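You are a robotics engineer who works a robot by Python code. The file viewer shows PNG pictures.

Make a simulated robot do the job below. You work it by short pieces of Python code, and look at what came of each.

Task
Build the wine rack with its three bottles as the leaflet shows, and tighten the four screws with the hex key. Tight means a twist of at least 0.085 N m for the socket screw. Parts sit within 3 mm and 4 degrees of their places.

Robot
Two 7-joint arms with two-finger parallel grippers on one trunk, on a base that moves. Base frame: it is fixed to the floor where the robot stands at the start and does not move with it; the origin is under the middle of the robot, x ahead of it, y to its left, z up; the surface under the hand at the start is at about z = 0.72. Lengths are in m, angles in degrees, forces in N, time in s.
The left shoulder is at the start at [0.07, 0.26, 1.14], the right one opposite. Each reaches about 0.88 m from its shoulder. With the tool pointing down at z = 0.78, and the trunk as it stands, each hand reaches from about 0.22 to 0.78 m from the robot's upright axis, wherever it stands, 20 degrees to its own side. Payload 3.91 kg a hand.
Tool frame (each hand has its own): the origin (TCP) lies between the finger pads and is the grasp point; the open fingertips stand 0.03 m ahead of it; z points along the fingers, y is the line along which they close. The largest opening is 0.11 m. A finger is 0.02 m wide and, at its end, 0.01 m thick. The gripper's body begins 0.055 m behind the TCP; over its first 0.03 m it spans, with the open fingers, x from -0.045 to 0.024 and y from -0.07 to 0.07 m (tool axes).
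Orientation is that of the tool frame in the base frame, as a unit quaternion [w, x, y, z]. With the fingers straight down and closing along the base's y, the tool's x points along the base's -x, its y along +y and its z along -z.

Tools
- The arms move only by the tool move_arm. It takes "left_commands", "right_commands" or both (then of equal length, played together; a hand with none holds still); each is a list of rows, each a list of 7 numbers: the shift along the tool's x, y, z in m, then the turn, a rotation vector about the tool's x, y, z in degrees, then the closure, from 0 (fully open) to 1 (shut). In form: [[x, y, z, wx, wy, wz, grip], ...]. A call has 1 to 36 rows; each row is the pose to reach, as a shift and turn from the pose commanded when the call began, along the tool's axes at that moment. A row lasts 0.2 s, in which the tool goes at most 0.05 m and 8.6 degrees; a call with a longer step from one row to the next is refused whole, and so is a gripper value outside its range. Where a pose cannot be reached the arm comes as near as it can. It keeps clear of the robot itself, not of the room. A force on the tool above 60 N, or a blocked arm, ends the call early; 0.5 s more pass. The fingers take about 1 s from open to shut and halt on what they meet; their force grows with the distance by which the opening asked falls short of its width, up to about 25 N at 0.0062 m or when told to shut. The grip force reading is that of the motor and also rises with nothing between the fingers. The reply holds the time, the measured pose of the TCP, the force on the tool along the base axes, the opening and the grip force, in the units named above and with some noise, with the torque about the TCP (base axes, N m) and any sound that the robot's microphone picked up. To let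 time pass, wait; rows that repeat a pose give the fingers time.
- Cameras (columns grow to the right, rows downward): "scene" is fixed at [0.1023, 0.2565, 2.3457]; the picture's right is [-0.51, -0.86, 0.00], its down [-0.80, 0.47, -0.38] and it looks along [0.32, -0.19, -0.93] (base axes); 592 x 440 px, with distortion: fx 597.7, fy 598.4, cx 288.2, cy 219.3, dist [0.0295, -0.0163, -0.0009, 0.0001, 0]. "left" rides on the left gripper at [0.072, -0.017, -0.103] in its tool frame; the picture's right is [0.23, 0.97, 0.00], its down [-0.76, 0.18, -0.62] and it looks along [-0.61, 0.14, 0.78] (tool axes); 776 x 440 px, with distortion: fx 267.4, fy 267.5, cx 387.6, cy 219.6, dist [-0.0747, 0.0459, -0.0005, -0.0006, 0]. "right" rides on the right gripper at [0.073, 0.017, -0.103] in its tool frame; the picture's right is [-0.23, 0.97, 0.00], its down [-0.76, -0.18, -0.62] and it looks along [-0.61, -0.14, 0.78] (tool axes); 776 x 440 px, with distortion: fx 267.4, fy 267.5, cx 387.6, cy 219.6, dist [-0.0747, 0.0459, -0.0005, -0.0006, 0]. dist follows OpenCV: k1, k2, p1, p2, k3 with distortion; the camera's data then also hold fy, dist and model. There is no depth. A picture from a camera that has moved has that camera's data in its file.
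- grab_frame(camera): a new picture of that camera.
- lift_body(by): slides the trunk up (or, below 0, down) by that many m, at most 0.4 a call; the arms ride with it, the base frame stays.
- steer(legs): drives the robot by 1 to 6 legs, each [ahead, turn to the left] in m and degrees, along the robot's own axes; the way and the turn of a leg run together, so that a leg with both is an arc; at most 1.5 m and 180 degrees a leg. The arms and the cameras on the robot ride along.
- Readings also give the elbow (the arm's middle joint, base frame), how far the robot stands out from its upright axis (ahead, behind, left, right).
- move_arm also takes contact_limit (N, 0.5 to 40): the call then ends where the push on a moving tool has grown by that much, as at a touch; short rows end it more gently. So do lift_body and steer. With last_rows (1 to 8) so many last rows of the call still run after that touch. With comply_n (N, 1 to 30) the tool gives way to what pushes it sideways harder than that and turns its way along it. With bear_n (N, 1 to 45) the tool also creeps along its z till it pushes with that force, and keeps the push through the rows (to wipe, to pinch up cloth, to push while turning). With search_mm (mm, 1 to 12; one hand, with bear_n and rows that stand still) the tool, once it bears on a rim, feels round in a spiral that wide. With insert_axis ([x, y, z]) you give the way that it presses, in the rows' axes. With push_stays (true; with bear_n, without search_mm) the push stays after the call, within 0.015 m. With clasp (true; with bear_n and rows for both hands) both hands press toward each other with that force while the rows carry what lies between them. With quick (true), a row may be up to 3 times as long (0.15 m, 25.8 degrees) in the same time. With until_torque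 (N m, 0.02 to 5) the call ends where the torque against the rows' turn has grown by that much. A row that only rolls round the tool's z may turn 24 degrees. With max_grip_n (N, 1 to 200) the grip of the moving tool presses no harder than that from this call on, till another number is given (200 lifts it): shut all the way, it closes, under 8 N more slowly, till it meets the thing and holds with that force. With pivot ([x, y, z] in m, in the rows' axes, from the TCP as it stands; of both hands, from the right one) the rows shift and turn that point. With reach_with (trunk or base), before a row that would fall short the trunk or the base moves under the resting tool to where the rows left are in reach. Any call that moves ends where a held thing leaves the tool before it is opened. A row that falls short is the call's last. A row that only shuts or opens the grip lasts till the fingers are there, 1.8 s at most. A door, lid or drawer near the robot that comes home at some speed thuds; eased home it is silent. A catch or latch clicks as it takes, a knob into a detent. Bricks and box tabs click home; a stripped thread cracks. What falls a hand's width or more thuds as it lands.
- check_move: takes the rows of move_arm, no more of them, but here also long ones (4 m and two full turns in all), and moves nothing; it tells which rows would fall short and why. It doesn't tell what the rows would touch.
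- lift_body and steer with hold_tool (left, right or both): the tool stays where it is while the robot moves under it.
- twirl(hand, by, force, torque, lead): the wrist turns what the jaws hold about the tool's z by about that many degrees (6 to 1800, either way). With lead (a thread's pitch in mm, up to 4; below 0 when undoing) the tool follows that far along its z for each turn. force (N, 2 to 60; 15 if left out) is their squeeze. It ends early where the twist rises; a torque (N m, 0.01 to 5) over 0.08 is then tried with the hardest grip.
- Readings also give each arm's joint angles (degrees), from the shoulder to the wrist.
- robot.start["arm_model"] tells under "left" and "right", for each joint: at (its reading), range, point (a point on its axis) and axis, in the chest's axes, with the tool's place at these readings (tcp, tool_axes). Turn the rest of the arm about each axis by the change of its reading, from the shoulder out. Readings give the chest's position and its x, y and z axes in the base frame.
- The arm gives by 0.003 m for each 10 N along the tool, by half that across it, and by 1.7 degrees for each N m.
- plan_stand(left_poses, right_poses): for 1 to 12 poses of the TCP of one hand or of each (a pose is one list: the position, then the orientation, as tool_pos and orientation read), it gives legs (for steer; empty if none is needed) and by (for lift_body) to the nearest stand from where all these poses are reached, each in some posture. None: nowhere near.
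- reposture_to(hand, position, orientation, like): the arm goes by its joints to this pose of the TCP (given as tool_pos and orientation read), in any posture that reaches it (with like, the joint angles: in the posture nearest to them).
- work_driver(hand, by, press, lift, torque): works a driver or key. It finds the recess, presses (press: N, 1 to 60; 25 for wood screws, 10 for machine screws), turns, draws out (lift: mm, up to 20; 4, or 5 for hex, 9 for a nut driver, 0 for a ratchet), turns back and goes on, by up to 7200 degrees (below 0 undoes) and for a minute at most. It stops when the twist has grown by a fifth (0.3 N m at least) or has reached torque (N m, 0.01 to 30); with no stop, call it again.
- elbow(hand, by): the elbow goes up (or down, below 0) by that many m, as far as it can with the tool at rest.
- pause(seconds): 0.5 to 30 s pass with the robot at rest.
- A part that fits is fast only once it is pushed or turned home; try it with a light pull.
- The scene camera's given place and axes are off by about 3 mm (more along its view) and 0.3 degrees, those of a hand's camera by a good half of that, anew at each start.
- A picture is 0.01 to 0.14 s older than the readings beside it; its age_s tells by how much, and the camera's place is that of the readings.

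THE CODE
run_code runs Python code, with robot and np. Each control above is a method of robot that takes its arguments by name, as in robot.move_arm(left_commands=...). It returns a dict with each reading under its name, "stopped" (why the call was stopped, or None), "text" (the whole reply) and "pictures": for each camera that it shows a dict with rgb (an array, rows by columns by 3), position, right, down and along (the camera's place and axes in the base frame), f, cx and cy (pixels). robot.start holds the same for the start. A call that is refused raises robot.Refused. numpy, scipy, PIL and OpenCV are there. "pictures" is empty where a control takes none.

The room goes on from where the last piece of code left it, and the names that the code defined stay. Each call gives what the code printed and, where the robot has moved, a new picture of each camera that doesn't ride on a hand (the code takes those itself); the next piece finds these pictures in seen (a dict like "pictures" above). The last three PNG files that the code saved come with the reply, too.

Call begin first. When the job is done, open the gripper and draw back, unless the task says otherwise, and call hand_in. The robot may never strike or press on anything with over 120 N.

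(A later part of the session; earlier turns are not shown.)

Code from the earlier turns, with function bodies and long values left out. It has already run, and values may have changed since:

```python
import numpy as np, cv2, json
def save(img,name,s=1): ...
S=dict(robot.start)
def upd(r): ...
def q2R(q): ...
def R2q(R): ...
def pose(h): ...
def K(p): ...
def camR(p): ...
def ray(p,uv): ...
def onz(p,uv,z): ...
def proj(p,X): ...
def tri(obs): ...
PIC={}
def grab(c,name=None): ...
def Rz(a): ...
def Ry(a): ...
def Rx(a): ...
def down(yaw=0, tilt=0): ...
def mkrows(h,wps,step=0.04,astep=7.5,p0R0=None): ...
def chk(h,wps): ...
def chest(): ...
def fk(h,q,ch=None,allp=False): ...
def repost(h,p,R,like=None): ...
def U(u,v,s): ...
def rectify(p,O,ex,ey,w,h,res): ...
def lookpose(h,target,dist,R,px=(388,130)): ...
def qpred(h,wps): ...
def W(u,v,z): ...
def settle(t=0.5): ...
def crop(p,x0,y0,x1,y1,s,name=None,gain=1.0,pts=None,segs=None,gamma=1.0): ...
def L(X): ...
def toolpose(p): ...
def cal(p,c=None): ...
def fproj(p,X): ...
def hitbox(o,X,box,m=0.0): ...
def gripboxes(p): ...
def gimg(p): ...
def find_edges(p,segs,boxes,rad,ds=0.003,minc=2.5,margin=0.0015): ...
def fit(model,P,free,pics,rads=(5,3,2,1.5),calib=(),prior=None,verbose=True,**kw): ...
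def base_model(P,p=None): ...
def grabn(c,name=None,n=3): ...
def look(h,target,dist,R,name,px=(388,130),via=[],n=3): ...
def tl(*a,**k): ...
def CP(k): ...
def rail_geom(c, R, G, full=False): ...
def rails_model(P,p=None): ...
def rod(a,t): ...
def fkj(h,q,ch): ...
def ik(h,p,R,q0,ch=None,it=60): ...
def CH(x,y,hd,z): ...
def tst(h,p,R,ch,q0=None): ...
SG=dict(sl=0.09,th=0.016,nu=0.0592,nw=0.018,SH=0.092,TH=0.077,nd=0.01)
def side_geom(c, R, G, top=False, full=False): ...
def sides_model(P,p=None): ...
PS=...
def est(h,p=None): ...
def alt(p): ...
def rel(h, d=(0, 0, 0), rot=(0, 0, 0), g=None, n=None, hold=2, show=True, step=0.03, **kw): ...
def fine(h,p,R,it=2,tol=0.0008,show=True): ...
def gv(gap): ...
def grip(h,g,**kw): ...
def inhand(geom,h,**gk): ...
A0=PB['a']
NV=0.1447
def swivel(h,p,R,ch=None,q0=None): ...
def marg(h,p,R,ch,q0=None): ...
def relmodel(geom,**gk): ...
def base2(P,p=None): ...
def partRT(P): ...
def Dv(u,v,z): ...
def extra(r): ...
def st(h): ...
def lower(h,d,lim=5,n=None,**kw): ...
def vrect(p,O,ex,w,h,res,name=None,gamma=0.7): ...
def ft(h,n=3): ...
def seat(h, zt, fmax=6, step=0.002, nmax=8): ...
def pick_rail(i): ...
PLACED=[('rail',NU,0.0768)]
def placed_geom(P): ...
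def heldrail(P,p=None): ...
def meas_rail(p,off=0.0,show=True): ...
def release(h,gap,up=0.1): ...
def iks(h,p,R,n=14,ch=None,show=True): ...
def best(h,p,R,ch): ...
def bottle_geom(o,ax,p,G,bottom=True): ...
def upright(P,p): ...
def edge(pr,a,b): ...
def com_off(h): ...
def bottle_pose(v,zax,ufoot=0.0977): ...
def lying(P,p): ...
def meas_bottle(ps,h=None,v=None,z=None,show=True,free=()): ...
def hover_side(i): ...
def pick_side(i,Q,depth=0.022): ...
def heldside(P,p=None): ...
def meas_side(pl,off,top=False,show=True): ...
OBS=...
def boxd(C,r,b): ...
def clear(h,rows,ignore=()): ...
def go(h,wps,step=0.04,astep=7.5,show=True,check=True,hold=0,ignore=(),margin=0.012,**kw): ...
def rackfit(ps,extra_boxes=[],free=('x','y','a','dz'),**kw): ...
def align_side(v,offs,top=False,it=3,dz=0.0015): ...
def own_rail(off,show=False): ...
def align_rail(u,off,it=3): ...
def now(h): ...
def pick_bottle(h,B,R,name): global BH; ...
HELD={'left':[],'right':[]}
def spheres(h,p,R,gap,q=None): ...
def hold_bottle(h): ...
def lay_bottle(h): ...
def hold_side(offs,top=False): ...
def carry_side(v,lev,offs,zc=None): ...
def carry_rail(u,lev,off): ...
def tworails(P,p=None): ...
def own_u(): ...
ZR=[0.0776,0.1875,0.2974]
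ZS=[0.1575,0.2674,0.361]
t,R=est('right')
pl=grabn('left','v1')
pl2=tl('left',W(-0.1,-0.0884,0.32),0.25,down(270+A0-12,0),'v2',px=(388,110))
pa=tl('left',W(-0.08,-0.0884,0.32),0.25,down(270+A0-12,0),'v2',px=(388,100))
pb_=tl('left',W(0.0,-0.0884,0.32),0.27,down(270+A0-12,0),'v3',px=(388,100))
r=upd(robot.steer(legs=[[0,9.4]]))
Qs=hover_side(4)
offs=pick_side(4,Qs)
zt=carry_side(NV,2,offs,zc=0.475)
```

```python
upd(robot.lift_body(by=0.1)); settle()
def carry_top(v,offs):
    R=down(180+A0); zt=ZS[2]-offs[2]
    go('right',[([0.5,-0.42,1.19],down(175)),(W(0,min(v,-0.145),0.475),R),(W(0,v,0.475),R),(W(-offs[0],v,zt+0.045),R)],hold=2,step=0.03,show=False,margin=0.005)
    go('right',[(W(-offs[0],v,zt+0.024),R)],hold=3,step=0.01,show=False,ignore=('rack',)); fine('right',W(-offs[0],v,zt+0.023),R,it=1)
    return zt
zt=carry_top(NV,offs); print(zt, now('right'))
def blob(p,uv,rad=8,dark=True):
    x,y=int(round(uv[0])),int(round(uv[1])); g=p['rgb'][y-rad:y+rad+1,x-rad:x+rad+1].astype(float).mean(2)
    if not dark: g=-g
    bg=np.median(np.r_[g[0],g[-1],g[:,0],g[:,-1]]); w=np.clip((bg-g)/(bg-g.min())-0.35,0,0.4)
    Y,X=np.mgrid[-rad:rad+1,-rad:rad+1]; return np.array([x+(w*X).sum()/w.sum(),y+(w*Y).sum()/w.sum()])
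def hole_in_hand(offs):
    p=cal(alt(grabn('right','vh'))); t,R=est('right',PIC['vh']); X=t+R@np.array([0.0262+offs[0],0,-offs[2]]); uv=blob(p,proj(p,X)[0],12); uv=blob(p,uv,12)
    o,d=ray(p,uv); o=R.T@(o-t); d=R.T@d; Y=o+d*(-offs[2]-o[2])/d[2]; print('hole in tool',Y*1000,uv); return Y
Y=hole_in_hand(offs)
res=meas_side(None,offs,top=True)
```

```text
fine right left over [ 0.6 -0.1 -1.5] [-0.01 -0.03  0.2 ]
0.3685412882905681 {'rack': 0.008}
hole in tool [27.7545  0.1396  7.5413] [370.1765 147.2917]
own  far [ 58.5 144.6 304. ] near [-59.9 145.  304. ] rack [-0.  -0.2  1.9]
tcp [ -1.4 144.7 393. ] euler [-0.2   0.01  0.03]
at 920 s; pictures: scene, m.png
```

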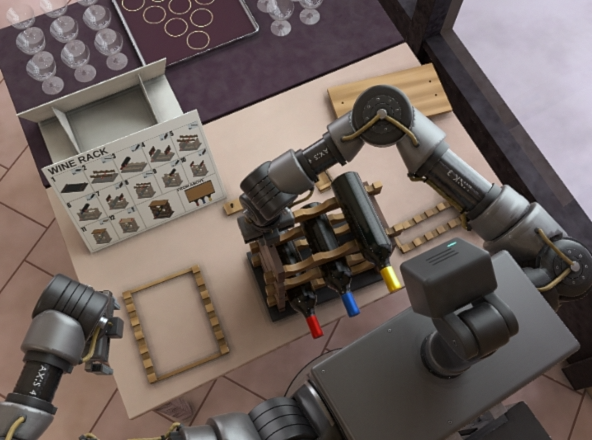

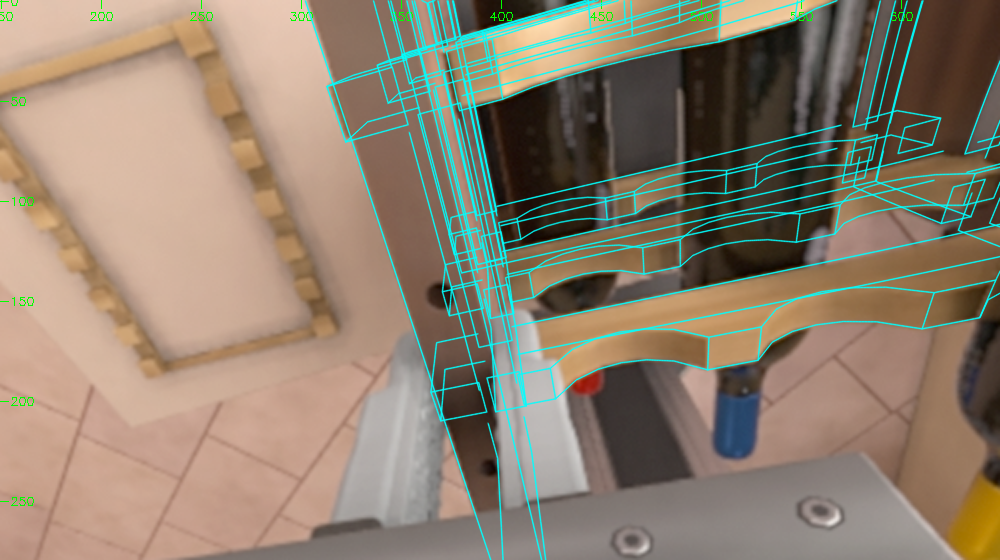

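```python
offs[0]=0.0012
print(align_side(NV,offs,top=True))
F,T=seat('right',0,nmax=17); print('want',zt)
res=meas_side(None,offs,top=True,show=False)
home=abs(res[0][2]-(ZR[2]-0.016))<0.002 and F[2]>5; print(home)
if home:
    release('right',0.028,0.07); HELD['right']=[]; PLACED.append(('tside',NV,ZS[2]))
    go('right',[([0.5,-0.42,1.16],down(177,0))],show=False)
    upd(robot.lift_body(by=-0.1)); settle()
    go('right',[([0.44,-0.53,0.97],down(177,0))],show=False)
    Qs=hover_side(5)
    assert max(abs(Qs['dx']),abs(Qs['dy']))<0.003
    offs=pick_side(5,Qs); hold_side(offs,True)
    upd(robot.lift_body(by=0.1)); settle()
    Y=hole_in_hand(offs); offs[0]=0.35*offs[0]+0.65*(Y[0]-0.0262)
    zt=carry_top(-NV,offs); print(zt, now('right'))
    res=meas_side(None,offs,top=True)
```

```text
own  far [ 59.  144.6 304. ] near [-59.4 145.  304. ] rack [ 0.  -0.2  1.9]
tcp [ -1.4 144.7 393. ] euler [-0.2   0.01  0.03]
True
tcp [ -1.  144.9 389.3] F [-0.6  0.2 -1.4] T [ 0.01  0.01 -0.02]
tcp [ -0.3 143.8 387.3] F [-0.3  0.3 -1.5] T [-0.02  0.01 -0.03]
tcp [ -0.9 144.3 385.5] F [-0.3 -0.1 -1.3] T [-0.03 -0.    0.04]
tcp [ -1.4 144.1 383.9] F [ 0.1  0.2 -1.6] T [-0.04 -0.02  0.01]
tcp [ -0.8 144.8 381.2] F [-0.4 -0.3 -1. ] T [0.01 0.02 0.  ]
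tcp [ -0.2 144.2 379.1] F [-0.5 -0.3 -1.2] T [-0.    0.01  0.01]
tcp [ -0.5 144.9 376.2] F [ 0.2 -0.1 -1.7] T [-0.03 -0.01  0.01]
tcp [ -1.2 144.6 375.5] F [-0.2  0.5 -1.2] T [0.05 0.05 0.01]
tcp [ -0.8 145.2 372.7] F [ 0.1  0.1 -1.2] T [-0.03  0.04  0.06]
tcp [ -1.5 144.5 371.5] F [ 0.   0.3 -1.3] T [0.07 0.02 0.04]
tcp [ -0.5 144.4 370.2] F [-0.2 -0.4 -1.8] T [ 0.04  0.02 -0.02]
tcp [ -0.6 145.  368.3] F [-0.3  0.4  0.6] T [ 0.04 -0.06  0.02]
tcp [ -0.8 144.9 368.2] F [0.7 1.3 7.6] T [ 0.01 -0.02  0.05]
want 0.3685412882905681
own  far [ 59.  144.1 280.5] near [-59.4 144.5 280.3] rack [0.8 0.6 0.7]
tcp [ -0.8 144.9 368.2] euler [-0.17  0.1  -0.12]
True
right p [0.522  0.0608 1.0891] z [ 0. -0. -1.] x [ 0.986 -0.167  0.   ] F [0.3, -0.2, 0.1] T [0.04, 0.04, -0.03] gap 0.0279 gf 0.1 q [ 100  -13 -114   86  -65   12   19] 
n [53] med [0.24]
{'dx': (0.0199, 0.0015), 'dy': (-0.0038, 0.0002), 'dz': (0.0247, 0.0017)}
Traceback (most recent call last):
  File "code109", line 13, in <module>
    assert max(abs(Qs['dx']),abs(Qs['dy']))<0.003
           ^^^^^^^^^^^^^^^^^^^^^^^^^^^^^^^^^^^^^^
AssertionError
at 949 s; pictures: scene, m.png
```

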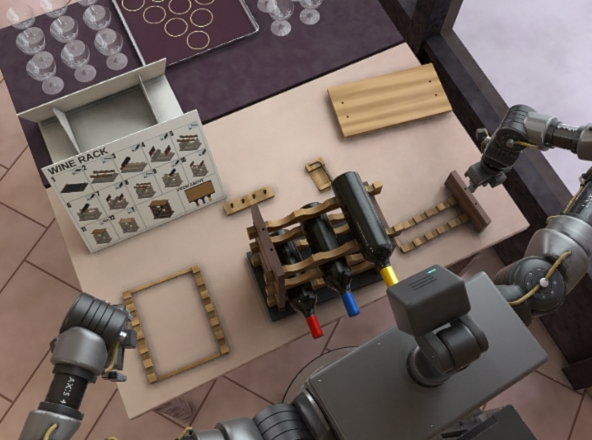

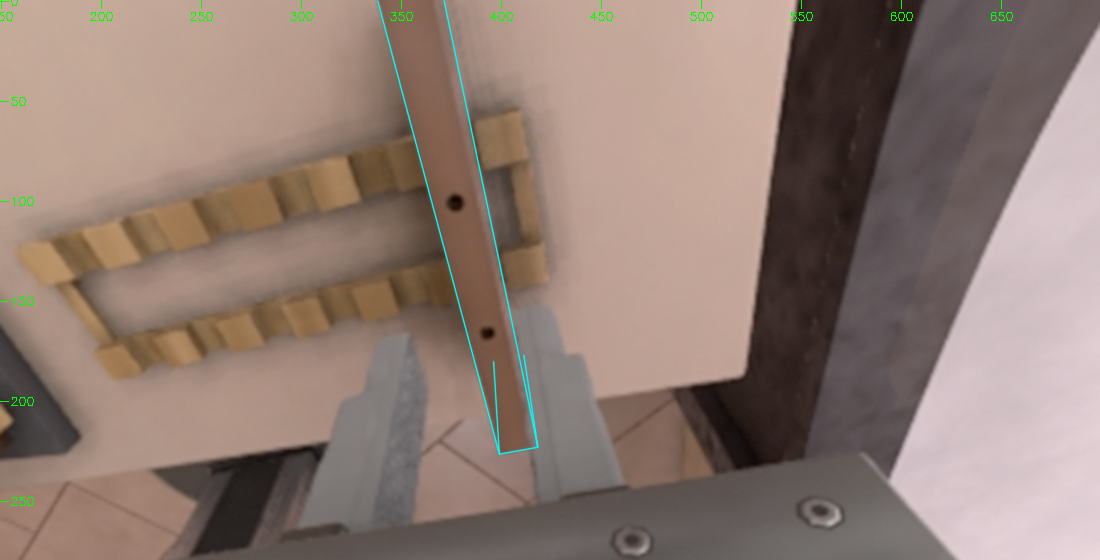

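```python
p=CP('p1'); H=[onz(p,blob(p,uv,8),PS['zt']) for uv in((377,101),(393,166))]; m=(H[0]+H[1])/2; print(H,np.linalg.norm(H[0]-H[1]),m-[PS['x5'],PS['y5'],0])
Qs=dict(dx=m[0]-PS['x5'],dy=m[1]-PS['y5'])
assert max(abs(Qs['dx']),abs(Qs['dy']))<0.003
offs=pick_side(5,Qs); hold_side(offs,True)
upd(robot.lift_body(by=0.1)); settle()
Y=hole_in_hand(offs); offs[0]=0.35*offs[0]+0.65*(Y[0]-0.0262)
zt=carry_top(-NV,offs); print(zt, now('right'))
res=meas_side(None,offs,top=True)
```

```text
[array([ 0.4617, -0.5396,  0.8074]), array([ 0.4096, -0.5372,  0.8074])] 0.0521352995622971 [0.0007 0.0004 0.8074]
fine right left over [-0.3 -0.2 -0.1] [-0.15 -0.41  0.06]
right p [ 0.4346 -0.5384  0.8163] z [-0.008  0.002 -1.   ] x [ 0.999 -0.05  -0.008] F [0.5, -0.5, 0.2] T [-0.02, 0.01, 0.01] gap 0.0158 gf 24.3 q [  82   70 -125   98  -48   -8  -61] 
side from tcp [ 0.7569  0.5056 -8.4332]
weight [0.29, -0.11, -1.56] [-0.01, 0.04, -0.03]
hole in tool [26.1955 -0.211   8.4332] [370.4297 149.8488]
Traceback (most recent call last):
  File "code110", line 8, in <module>
    zt=carry_top(-NV,offs); print(zt, now('right'))
  File "code108", line 5, in carry_top
    go('right',[([0.5,-0.42,1.19],down(175)),(W(0,min(v,-0.145),0.475),R),(W(0,v,0.475),R),(W(-offs[0],v,zt+0.045),R)],hold=2,step=0.03,show=False,margin=0.005)
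    ~~^^^^^^^^^^^^^^^^^^^^^^^^^^^^^^^^^^^^^^^^^^^^^^^^^^^^^^^^^^^^^^^^^^^^^^^^^^^^^^^^^^^^^^^^^^^^^^^^^^^^^^^^^^^^^^^^^^^^^^^^^^^^^^^^^^^^^^^^^^^^^^^^^^^^^^^^^^
  File "code75", line 38, in go
    if bad: raise RuntimeError('too close '+str(bad))
            ^^^^^^^^^^^^^^^^^^^^^^^^^^^^^^^^^^^^^^^^^
RuntimeError: too close {'rack': 0.004}
at 961 s; pictures: scene
```

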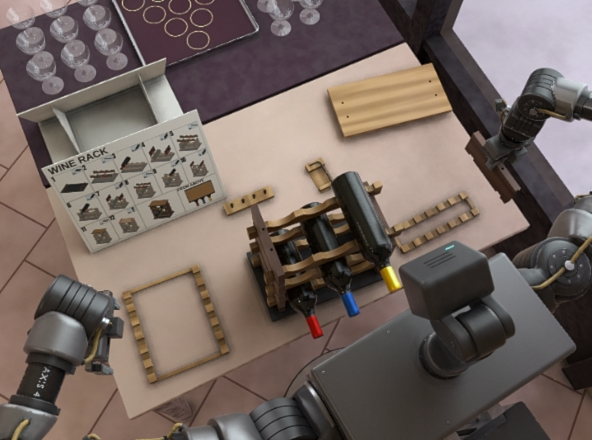

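```python
R=down(180+A0); zt=ZS[2]-offs[2]; v=-NV
go('right',[([0.5,-0.42,1.19],down(175)),(W(0,v,0.475),R)],hold=2,step=0.03,show=False); fine('right',W(-offs[0],v,0.475),R,it=1)
go('right',[(W(-offs[0],v,zt+0.024),R)],hold=3,step=0.01,show=False,margin=0.002); fine('right',W(-offs[0],v,zt+0.023),R,it=1)
ok=align_side(-NV,offs,top=True); print(ok)
if ok:
    F,T=seat('right',0,nmax=17); print('want',zt)
res=meas_side(None,offs,top=True)
```

```text
fine right left over [0.3 0.1 0.2] [ 0.03  0.2  -0.  ]
fine right left over [ 1.   0.3 -0.6] [ 0.08  0.06 -0.22]
own  far [  58.1 -144.5  305.8] near [ -60.3 -144.9  305.6] rack [ 0.2 -0.6 -0.7]
tcp [  -1.2 -145.2  393. ] euler [ 0.22 -0.06 -0.07]
own  far [  58.3 -144.3  304.5] near [ -60.1 -144.7  304.3] rack [ 0.4 -0.2 -0.8]
tcp [  -0.9 -144.5  391.6] euler [ 0.16 -0.08 -0.12]
own  far [  59.7 -144.6  303.6] near [ -58.7 -145.   303.5] rack [ 0.8 -1.1 -0.5]
tcp [   1.1 -145.8  391.1] euler [ 0.18 -0.01 -0.07]
True
tcp [   1.5 -144.8  390.3] F [-0.3  0.2 -1.4] T [-0.    0.03 -0.03]
tcp [   0.1 -145.4  388.4] F [-0.3 -0.3 -1. ] T [ 0.02 -0.01 -0.02]
tcp [   1.1 -145.2  384.8] F [-0.4  0.1 -1.4] T [0.01 0.   0.01]
tcp [   0.  -145.5  384.1] F [-0.3  0.1 -0.8] T [ 0.03  0.05 -0.03]
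tcp [   1.2 -145.7  380.4] F [-0.2  0.1 -1.5] T [ 0.03 -0.01 -0.01]
tcp [   1.5 -145.2  379.7] F [ 0.1 -0.2 -1.1] T [-0.    0.02  0.03]
tcp [   0.8 -144.8  376.9] F [-0.1 -0.  -1.3] T [-0.01  0.04  0.  ]
tcp [   0.5 -144.7  377. ] F [-2.3  0.6  1.8] T [0.05 0.1  0.01]
tcp [  -0.5 -145.   375.7] F [-1.9 -0.3  2.7] T [ 0.02  0.16 -0.01]
tcp [  -0.3 -144.8  370.5] F [-0.9  0.3 -1.9] T [-0.03  0.09 -0.02]
tcp [   1.  -144.9  369.8] F [-0.5 -0.1 -0.2] T [-0.03  0.08  0.  ]
tcp [   1.1 -144.8  369.6] F [ 0.6 -0.5  2.7] T [-0.03  0.2   0.03]
tcp [   1.  -144.6  369.6] F [ 0.7 -0.6  8.4] T [-0.04  0.19  0.03]
want 0.36943322657161004
own  far [  57.7 -144.4  281.1] near [ -60.7 -144.5  281.4] rack [ 2.5 -0.6  0.3]
tcp [   1.  -144.6  369.6] euler [0.05 0.   0.11]
at 987 s; pictures: scene, m.png
```

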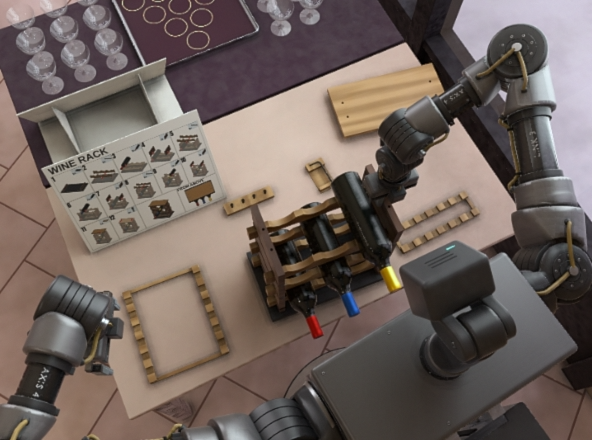

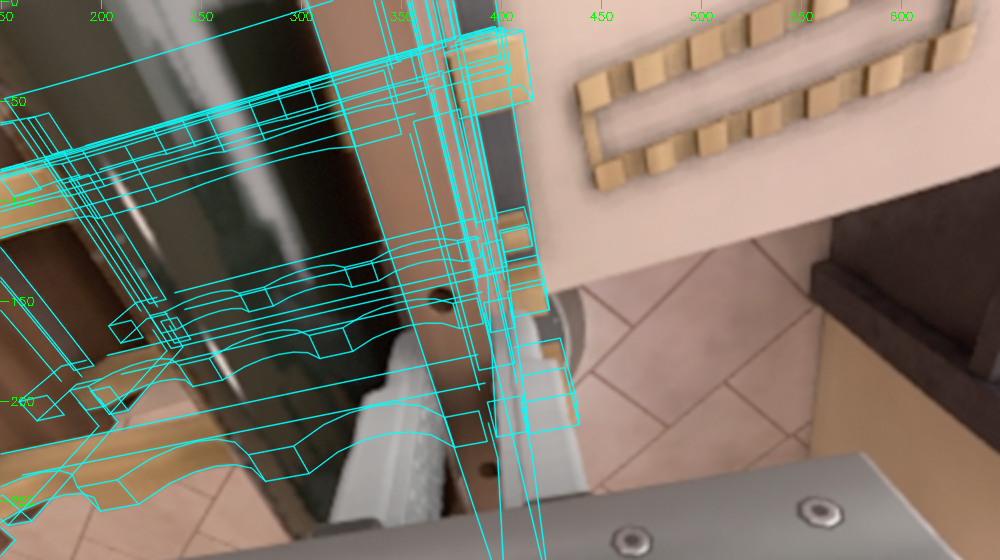

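```python
release('right',0.028,0.08); HELD['right']=[]; PLACED.append(('tside',-NV,ZS[2]))
go('right',[([0.55,-0.45,1.17],down(177,-15),0.0)],show=False)
upd(robot.lift_body(by=-0.2)); settle(); print(S['chest position']); st('right'); st('left')
TB=np.array([0.848,-0.545,0.75])
p1=tl('right',TB,0.33,down(165,-50),'t1',px=(388,130))
p2=tl('right',TB+[-0.07,0.02,-0.02],0.24,down(165,-72),'t2',px=(388,140))
save(np.vstack([crop(x,0,0,776,280,2,gamma=0.8) for x in(p1,p2) if x]),'m.png')
```

```text
right p [ 0.4765 -0.2245  1.0895] z [-0.002  0.    -1.   ] x [ 0.987 -0.163 -0.002] F [0.1, 0.2, 0.1] T [-0.02, -0.01, -0.01] gap 0.0276 gf 0.2 q [ 106   30 -121  127  -64   -3   13] 
[0.0607, -0.009, 1.1848]
right p [ 0.5486 -0.4499  0.9718] z [ 0.263 -0.019 -0.965] x [ 0.963 -0.054  0.264] F [0.1, 0.1, 0.1] T [0.0, -0.03, -0.01] gap 0.1103 gf 0.1 q [ 123   63 -127  116  -69   -3  -36] 
left p [0.4545 0.4336 1.0415] z [ 0.002  0.001 -1.   ] x [0.51  0.86  0.002] F [0.8, -1.4, -1.3] T [0.01, -0.02, 0.01] gap 0.11 gf 0.0 q [ 144   62 -138  124  -79   20   23] 
t1 tcp [ 0.7156 -0.5189  0.9108] err [ 0.2 -0.4 -0.6] [-0.15 -0.06  0.36] camdiff base [ 1.4  1.2 -0.5] rot [ 0.05 -0.1  -0.08]
t2 tcp [ 0.6695 -0.4986  0.7791] err [-2.   1.4 -1.5] [ 0.05  0.06 -0.31] camdiff base [ 2.1  1.4 -0.5] rot [-0.06  0.1   0.09]
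at 1001 s; pictures: scene, m.png
```

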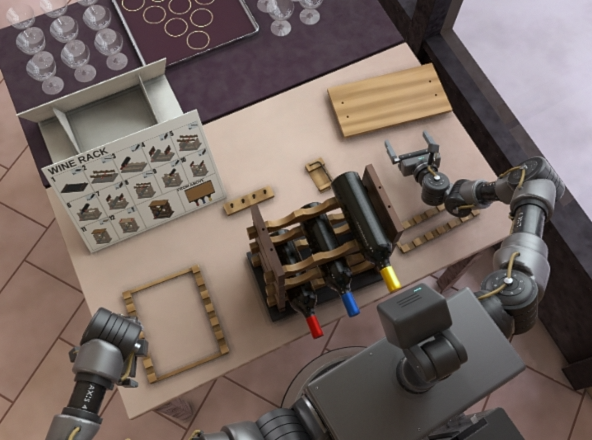

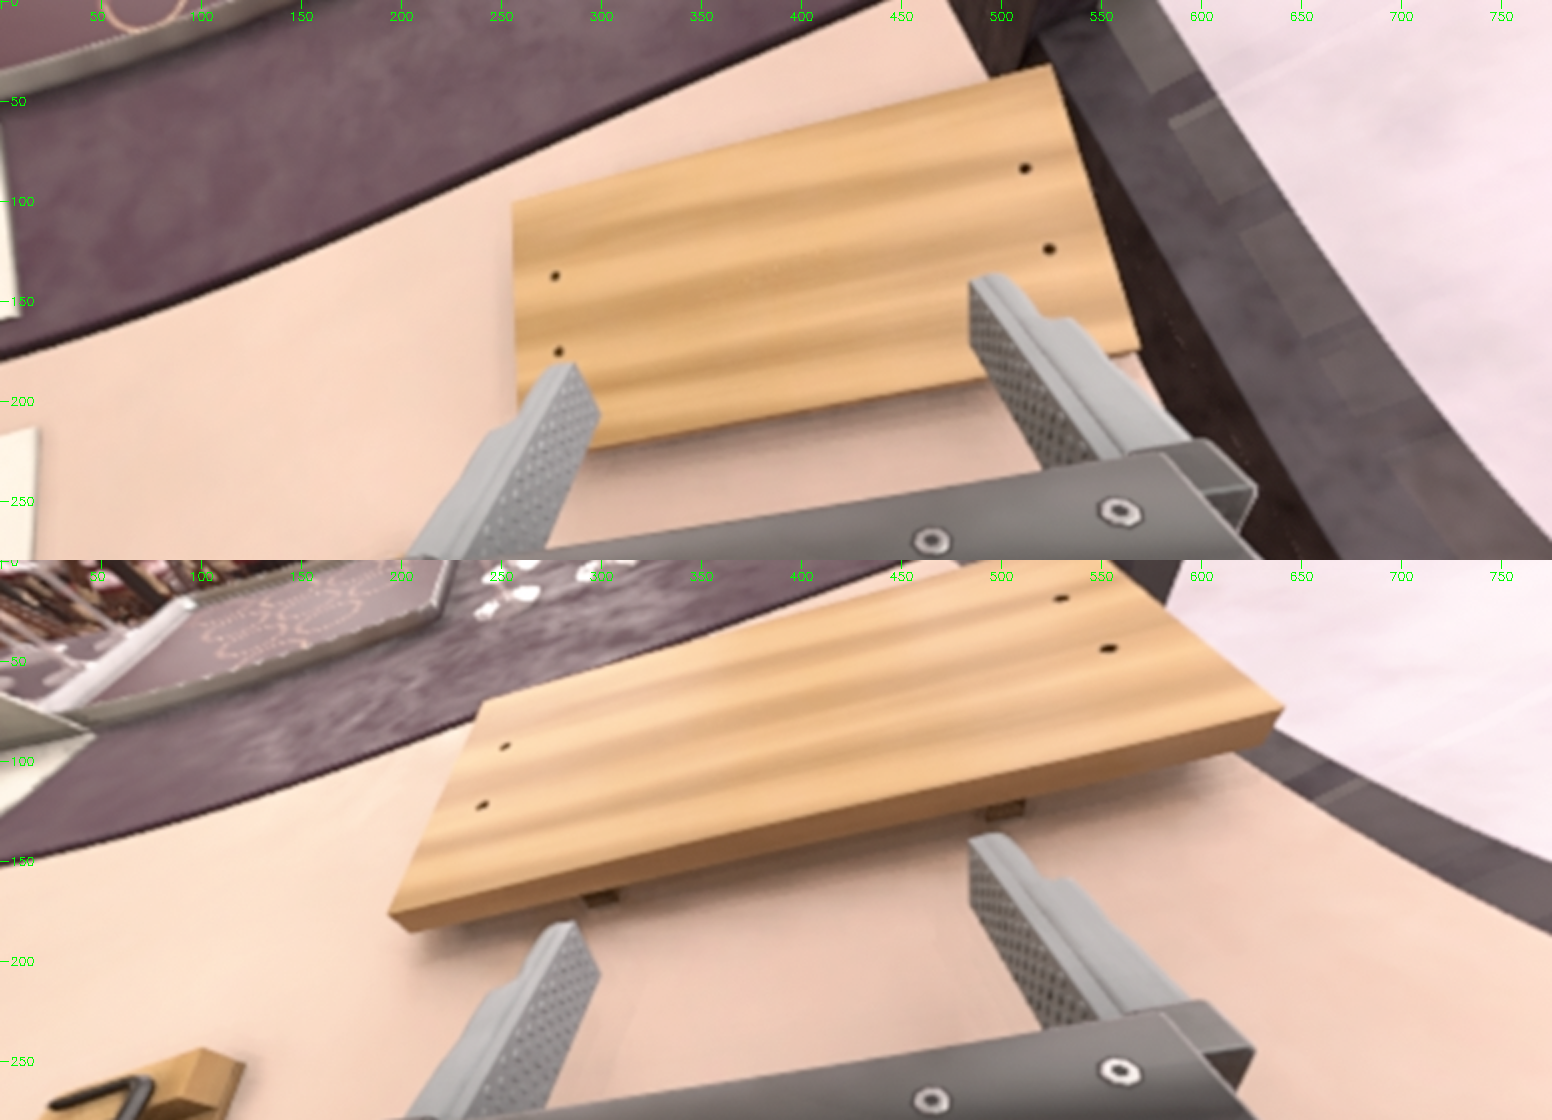

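```python
go('right',[([0.66,-0.49,0.87],down(165,-60))],show=False)
a1,a2=CP('t1'),CP('t2')
HT=[]
for a,b in[((555,276),(505,746)),((558,352),(482,805)),((1025,168),(1061,598)),((1049,249),(1109,648))]:
    X,e=tri([(a1,blob(a1,U(*a,2),6)),(a2,blob(a2,U(b[0],b[1]-560,2),6))]); HT.append(X); print(X,np.round(np.array(e)*1000,1))
HT=np.array(HT); c=HT.mean(0); d=(HT[0]+HT[1]-HT[2]-HT[3])/2; print(c,np.linalg.norm(d),np.degrees(np.arctan2(-d[0],d[1])))
TG=dict(tu=0.09,tv=0.175,tt=0.016)
def top_geom(c,R,G,lower=True):
    T=lambda u,v,z:c+R@np.array([u,v,z]); a,b,t=G['tu'],G['tv'],G['tt']; segs=[]
    for z in((0,-t) if lower else (0,)):
        for s in(1,-1): segs+=[(T(s*a,-b,z),T(s*a,b,z)),(T(-a,s*b,z),T(a,s*b,z))]
    return segs,[(c,R,(-a,-b,-t),(a,b,0))]
def top_model(P,p=None): return top_geom(np.array([P['x'],P['y'],P['z']]),Rz(P['a']),P)
PT=dict(TG,x=c[0],y=c[1],z=c[2],a=np.degrees(np.arctan2(-d[0],d[1])))
PT=fit(top_model,PT,list(PT),[alt(PIC[k]) for k in('t1','t2','yb2')],rads=(6,4,3,2))
Rt=Rz(PT['a']); ct=np.array([PT['x'],PT['y'],0.76])
vrect(a2,ct+Rt@np.array([-PT['tu'],0.185,0]),-Rt[:,1],0.37,0.06,0.00023,'m.png')
crop(a2,150,0,700,250,3,'m2.png',segs=top_model(PT)[0]);
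for uv in((583,900),(617,897),(586,907),(620,903),(989,821),(1026,812)):
    X=onz(a2,U(uv[0],uv[1]-560,2),0.72); print(np.round(Rt.T@(X-ct)*1000,1))
```

```text
[ 0.9076 -0.417   0.7514] [0. 0.]
[ 0.8575 -0.4034  0.7513] [0.1 0.1]
[ 0.833  -0.6979  0.7502] [0.5 0.5]
[ 0.7828 -0.6846  0.75  ] [0.4 0.4]
[ 0.8452 -0.5507  0.7507] 0.29081190321332506 -14.878827061678432
n [280, 408, 320] med [0.22, 0.2, 0.44]
{'tu': (0.0903, 0.0001), 'tv': (0.1758, 0.0001), 'tt': (0.0136, 0.0001), 'x': (0.8453, 0.0001), 'y': (-0.5502, 0.0001), 'z': (0.7506, 0.0001), 'a': (-15.28, 0.0303)}
[-74.7 100.8 -40. ]
[-77.9  83.1 -40. ]
[-79.9  98.5 -40. ]
[-82.3  81.2 -40. ]
[-80.4 -84.  -40. ]
[-79.5 -99.7 -40. ]
at 1002 s; pictures: scene, m.png, m2.png
```

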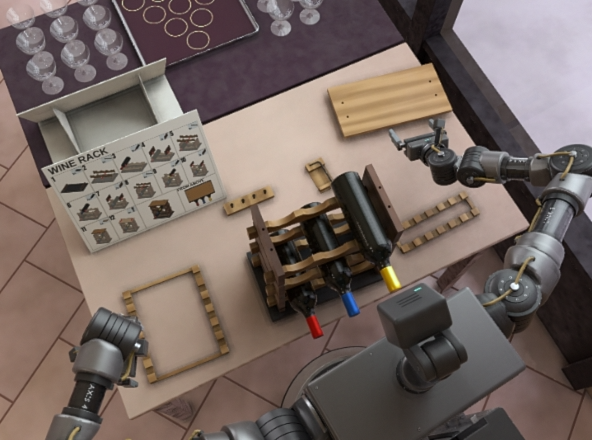

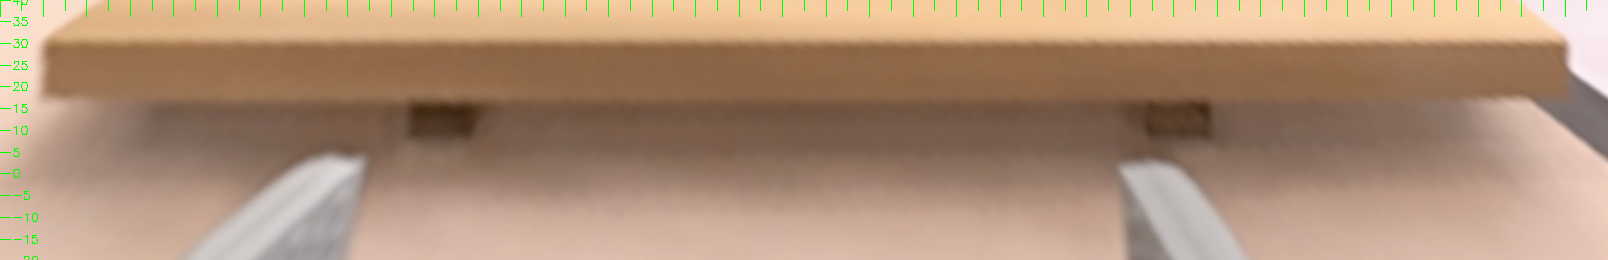

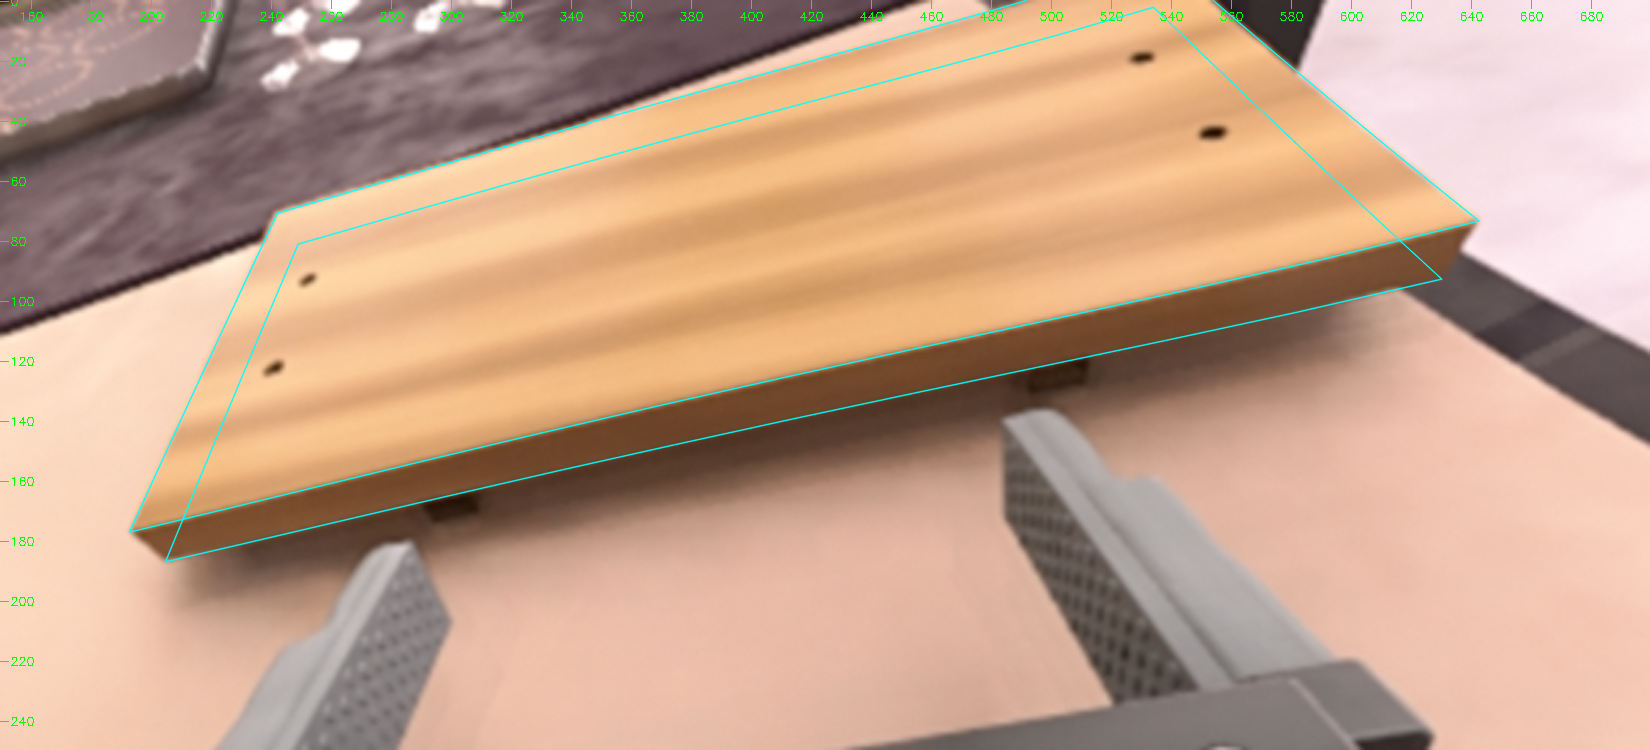

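```python
ims=[]
for h,k in(('right','t2'),('left','e1')):
    p=CP(k); t,R=est(h,PIC[k]); res=0.00014
    im=rectify(p,t+R@np.array([0.010,-0.11,0.04]),R[:,1],-R[:,2],0.22,0.1,res)
    for y in range(-110,111,5):
        x=int((y+110)/1000/res); cv2.line(im,(x,0),(x,12),(0,255,0),1)
        if y%10==0: cv2.putText(im,str(y),(x-12,26),0,0.4,(0,255,0),1)
    for z in range(40,-61,-10):
        yy=int((40-z)/1000/res); cv2.line(im,(0,yy),(12,yy),(0,255,0),1); cv2.putText(im,str(z),(14,yy+4),0,0.4,(0,255,0),1)
    ims.append(im)
save(ims[0],'m.png')
```

```text
at 1002 s; pictures: m.png
```

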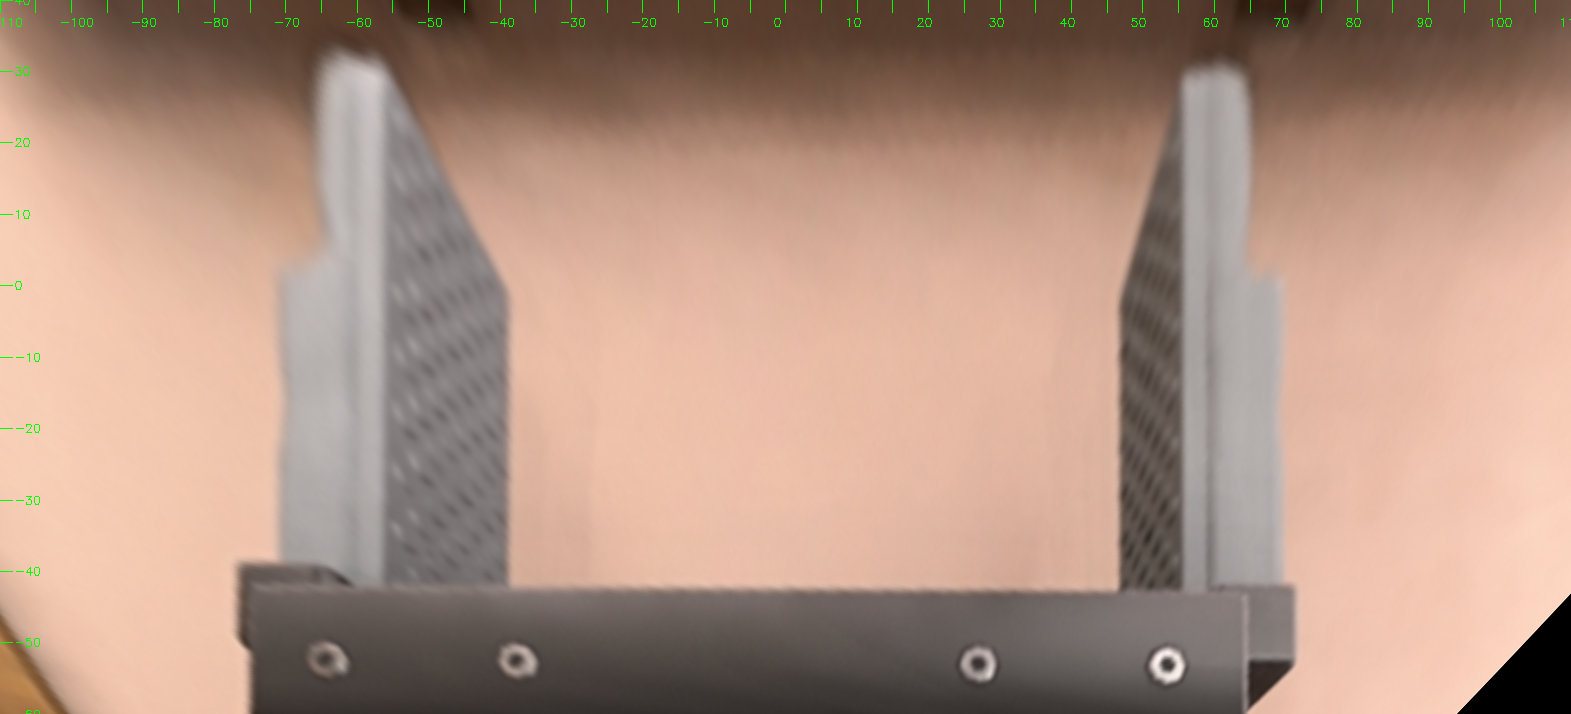

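```python
def level(az,th,side): # fingers along azimuth az, pitched down by th, closing up/down; camera on 'L' or 'R'
    z=Rz(az)@Ry(th)@np.array([1,0,0]); x=Rz(az)@np.array([0,1,0])*(1 if side=='L' else -1); return np.array([x,np.cross(z,x),z]).T
Rt=Rz(PT['a']); ct=np.array([PT['x'],PT['y'],PT['z']])
for side in 'LR':
    print(side,'pick')
    for ch in(CH(0.06,-0.01,0,1.1),CH(0.06,-0.01,-9.4,1.1),CH(0.06,-0.01,-9.4,1.0)):
        o=iks('right',ct+Rt@np.array([-0.07,0,0.04]),level(PT['a'],3,side),ch=ch,show=False); print('  ',[(np.round(q).astype(int).tolist(),round(m),np.round(el,2).tolist()) for q,m,el in o[:2]])
    print(side,'place')
    for ch in(CH(-0.1,0.02,-9.4,1.25),CH(-0.2,0.03,-9.4,1.25),CH(-0.2,0.03,0,1.25),CH(-0.2,0.03,10,1.25),CH(-0.2,0.03,10,1.35)):
        o=iks('right',W(-0.07,0,0.368),level(A0,0,side),ch=ch,show=False); print('  ',[(np.round(q).astype(int).tolist(),round(m),np.round(el,2).tolist()) for q,m,el in o[:2]])
p=tl('left',np.array([-0.45,0.45,0.3]),1.15,down(175,35),'back',px=(388,130))
if p: crop(p,0,0,776,300,2,'m.png')
```

```text
L pick
   [([22, 25, -1, 73, 5, -12, 113], 48, [0.29, -0.43, 0.79]), ([27, 7, 33, 72, -17, -14, 84], 30, [0.32, -0.33, 0.78])]
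   [([33, 16, -8, 61, 3, -8, 107], 39, [0.29, -0.41, 0.81]), ([34, 4, 18, 61, -12, -9, 84], 27, [0.31, -0.35, 0.8])]
   [([35, 18, -6, 76, -1, -24, 109], 41, [0.3, -0.43, 0.72]), ([89, 39, -134, 74, 30, -43, -163], 9, [0.35, -0.55, 0.97])]
L place
   [([16, -16, -54, 116, 68, -27, 49], 7, [0.06, -0.14, 0.91])]
   [([85, 4, -102, 98, -52, -98, -116], 17, [0.2, -0.3, 1.21]), ([33, -10, -55, 96, 65, -35, 72], 13, [0.05, -0.19, 0.95])]
   [([26, -8, -42, 107, 64, -32, 61], 15, [0.05, -0.16, 0.93]), ([80, 18, -97, 108, -45, -106, -127], 9, [0.23, -0.32, 1.18])]
   [([20, -6, -31, 117, 64, -31, 52], 17, [0.05, -0.13, 0.91]), ([79, 31, -99, 119, -34, -112, -135], 3, [0.27, -0.32, 1.18])]
   [([13, 0, -34, 106, 57, -21, 72], 23, [0.02, -0.18, 0.99]), ([75, 25, -110, 107, -42, -113, -114], 2, [0.27, -0.29, 1.25])]
R pick
   [([38, 48, -61, 70, 32, -22, -26], 52, [0.31, -0.53, 0.89]), ([22, 28, -6, 73, 8, -12, -63], 51, [0.29, -0.44, 0.8])]
   [([42, 31, -52, 60, 23, -14, -38], 54, [0.29, -0.49, 0.86]), ([55, 36, -87, 58, 33, -23, -14], 51, [0.32, -0.52, 0.92])]
   [([46, 38, -49, 75, 16, -27, -38], 61, [0.29, -0.53, 0.8]), ([64, 44, -86, 74, 24, -33, -14], 60, [0.31, -0.56, 0.87])]
R place
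   [([17, -15, -55, 115, 69, -27, -131], 8, [0.07, -0.15, 0.91])]
   [([90, 5, -115, 101, -18, -96, 43], 19, [0.2, -0.3, 1.24]), ([85, 4, -104, 98, -48, -98, 61], 17, [0.2, -0.3, 1.21])]
   [([27, -7, -43, 107, 65, -33, -119], 16, [0.06, -0.16, 0.93]), ([81, 18, -99, 109, -43, -106, 52], 9, [0.23, -0.32, 1.19])]
   [([20, -6, -32, 117, 65, -31, -128], 17, [0.06, -0.13, 0.91]), ([75, 31, -93, 118, -41, -113, 46], 2, [0.27, -0.33, 1.16])]
   [([13, 1, -35, 106, 59, -21, -107], 24, [0.02, -0.18, 0.99]), ([75, 25, -110, 107, -43, -113, 66], 2, [0.27, -0.29, 1.25])]
back tcp [0.3689 0.4516 0.9217] err [ 0.5 -1.6 -1.1] [-0.25 -0.04  0.03] camdiff base [ 1.4 -0.1  0.3] rot [-0.03  0.07  0.1 ]
at 1006 s; pictures: scene, m.png
```

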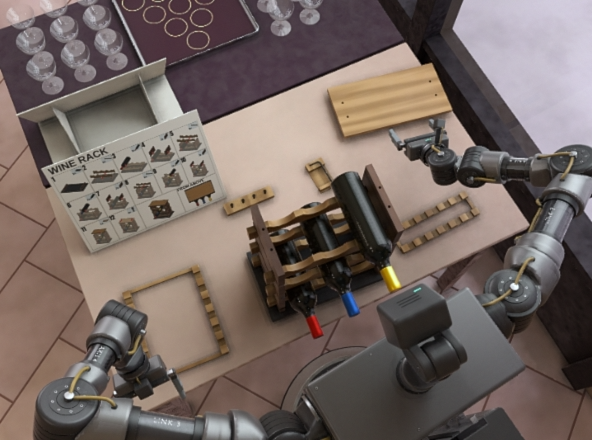

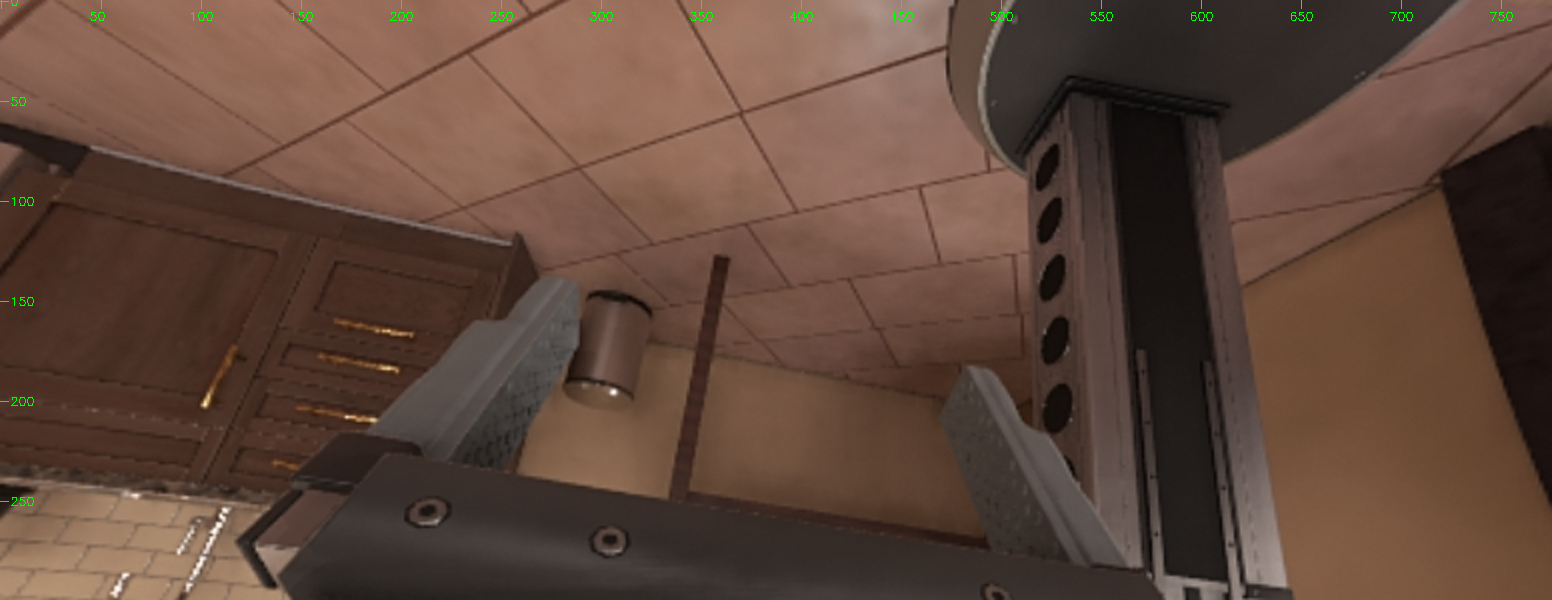

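```python
pb_=CP('back'); print('leg',onz(pb_,U(722,257,2),0),'apron',onz(pb_,U(690,495,2),0.65),onz(pb_,U(985,540,2),0.65),'cab',onz(pb_,U(515,235,2),0),'wall',onz(pb_,U(1440,188,2),0),onz(pb_,U(1245,285,2),0))
for ch in(CH(-0.22,0.12,-9.4,1.25),CH(-0.22,0.12,-25,1.25),CH(-0.22,0.2,-9.4,1.25),CH(-0.22,0.2,-25,1.25),CH(-0.15,0.2,-9.4,1.25),CH(-0.22,0.2,-9.4,1.35)):
    q,e,m=ik('right',W(-0.06,0.02,0.368),level(A0,0,'R'),[70,35,-95,100,0,-70,20],ch); print(ch[0],round(np.degrees(np.arctan2(ch[1][1,0],ch[1][0,0]))),np.round(q),round(e,4),round(m),np.round(fkj('right',q,ch)[3][3],2))
go('left',[([0.47,0.43,1.0],down(190,0))],show=False)
pr=tl('left',np.array([0.78,0.0,0.74]),0.42,down(140,-55),'sc0',px=(388,130))
if pr: crop(pr,150,0,650,280,3,'m.png')
```

```text
leg [-0.8945  0.6067 -0.    ] apron [-1.3366  0.6125  0.65  ] [-1.401  -0.4771  0.65  ] cab [-0.9516  1.2513  0.    ] wall [-0.2701 -0.8501  0.    ] [-0.6038 -0.8141  0.    ]
[-0.22  0.12  1.25] -9 [  98.   10. -128.   99.  -10.  -87.   47.] 0.0 19 [ 0.17 -0.25  1.28]
[-0.22  0.12  1.25] -25 [  76.   -3. -110.   78.   44.  -65.  -25.] 0.0 20 [ 0.08 -0.25  1.15]
[-0.22  0.2   1.25] -9 [ 66.  25. -98.  98.  67. -60. -55.] 0.0 17 [ 0.11 -0.25  1.1 ]
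[-0.22  0.2   1.25] -25 [  71.    7. -100.   83.   41.  -55.  -31.] 0.0 30 [ 0.05 -0.23  1.12]
[-0.15  0.2   1.25] -9 [  93.   22. -115.  115.  -58.  -97.   81.] 0.0 18 [ 0.21 -0.24  1.26]
[-0.22  0.2   1.35] -9 [ 49.  21. -86.  87.  61. -43. -56.] 0.0 23 [ 0.06 -0.22  1.11]
sc0 SKIP too close {'rack': 0.005}
at 1008 s; pictures: scene
```

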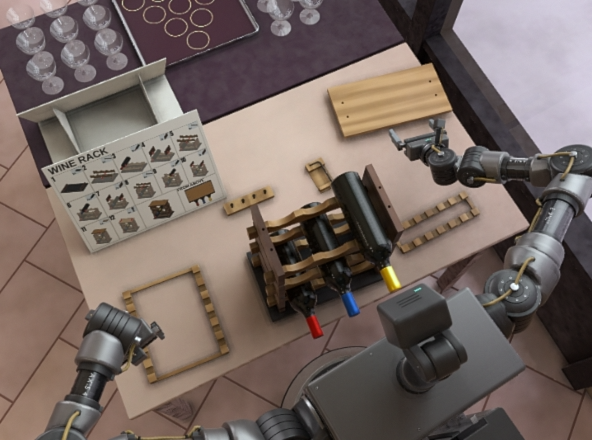

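```python
OBS['comb']=(np.array([0.44,-0.44,0.72]),Rz(-2.8),(-0.04,-0.135,0),(0.04,0.135,0.022))
OBS['board']=(ct,Rt,(-0.09,-0.175,-0.03),(0.09,0.175,0))
rel('right',(0,0,0.08),show=False); rel('left',(0,0,0.08),show=False)
upd(robot.lift_body(by=-0.07)); settle(); print(S['chest position'])
VO=0.02
def TBp(u,v,h): return np.array([ct[0],ct[1],0.72])+Rt@np.array([u,v,h])
Rl=level(PT['a'],3.5,'R')
go('right',[(TBp(-0.15,VO,0.15),level(PT['a'],20,'R')),(TBp(-0.145,VO,0.10),Rl)],hold=2); print(S['right_elbow'],now('right'))
fine('right',TBp(-0.14,VO,0.085),Rl,it=2); print(now('right'))
p=grabn('right','t3'); Q=fit(top_model,PT,['x','y','z','a'],[alt(p)],rads=(4,3,2)); crop(cal(alt(p)),100,0,700,300,2,'m.png',segs=top_model(Q)[0]);
```

```text
[0.0604, -0.0098, 1.1172]
right p [ 0.711  -0.4935  0.8191] z [ 0.964 -0.259 -0.064] x [-0.26  -0.966  0.   ] F [-0.3, 0.1, 1.0] T [-0.01, 0.0, 0.02] gap 0.1103 gf 0.1 q [  57   57 -105   89   55  -42  -20] 
[0.3207, -0.5706, 0.984] {'table': 0.024, 'comb': 0.04, 'board': 0.027}
fine right left over [-0.7  0.   0.1] [ 0.11 -0.06  0.07]
{'table': 0.01, 'comb': 0.03, 'board': 0.021}
n [162] med [0.19]
{'x': (0.8436, 0.001), 'y': (-0.5462, 0.0013), 'z': (0.7527, 0.0002), 'a': (-15.56, 0.238)}
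at 1018 s; pictures: scene, m.png
```

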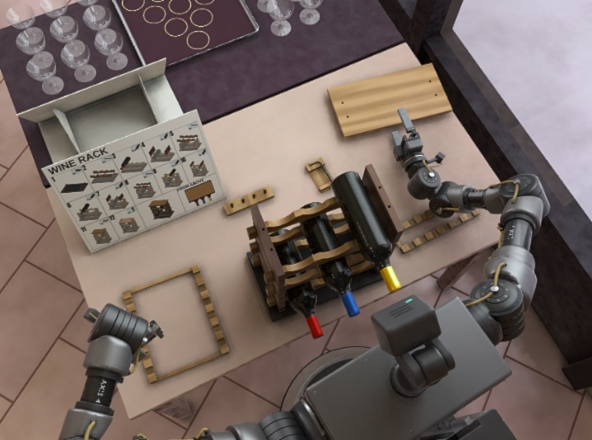

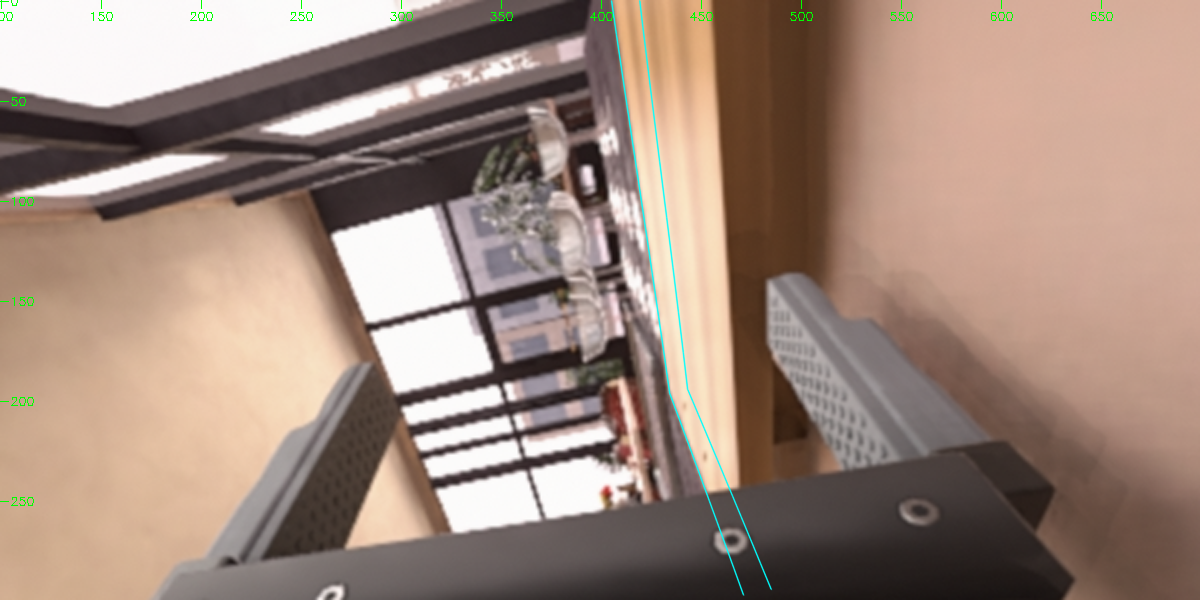

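```python
print(PT, VO)
print(st('right'))
p=grabn('right','r_a'); 
p2=grabn('scene','s_a')
```

```text
{'tu': 0.09027937479454365, 'tv': 0.17577907353384775, 'tt': 0.013642423550505392, 'x': 0.8452891125468517, 'y': -0.5502140165933554, 'z': 0.7506196339293781, 'a': -15.281258912679526} 0.02
right p [ 0.7164 -0.4939  0.8049] z [ 0.962 -0.264 -0.063] x [-0.265 -0.964  0.003] F [0.5, -0.3, 0.0] T [-0.02, -0.01, -0.02] gap 0.1103 gf 0.1 q [  55   55 -105   86   55  -41  -18] 
None
at 1018 s; pictures: none, as the robot has not moved
```

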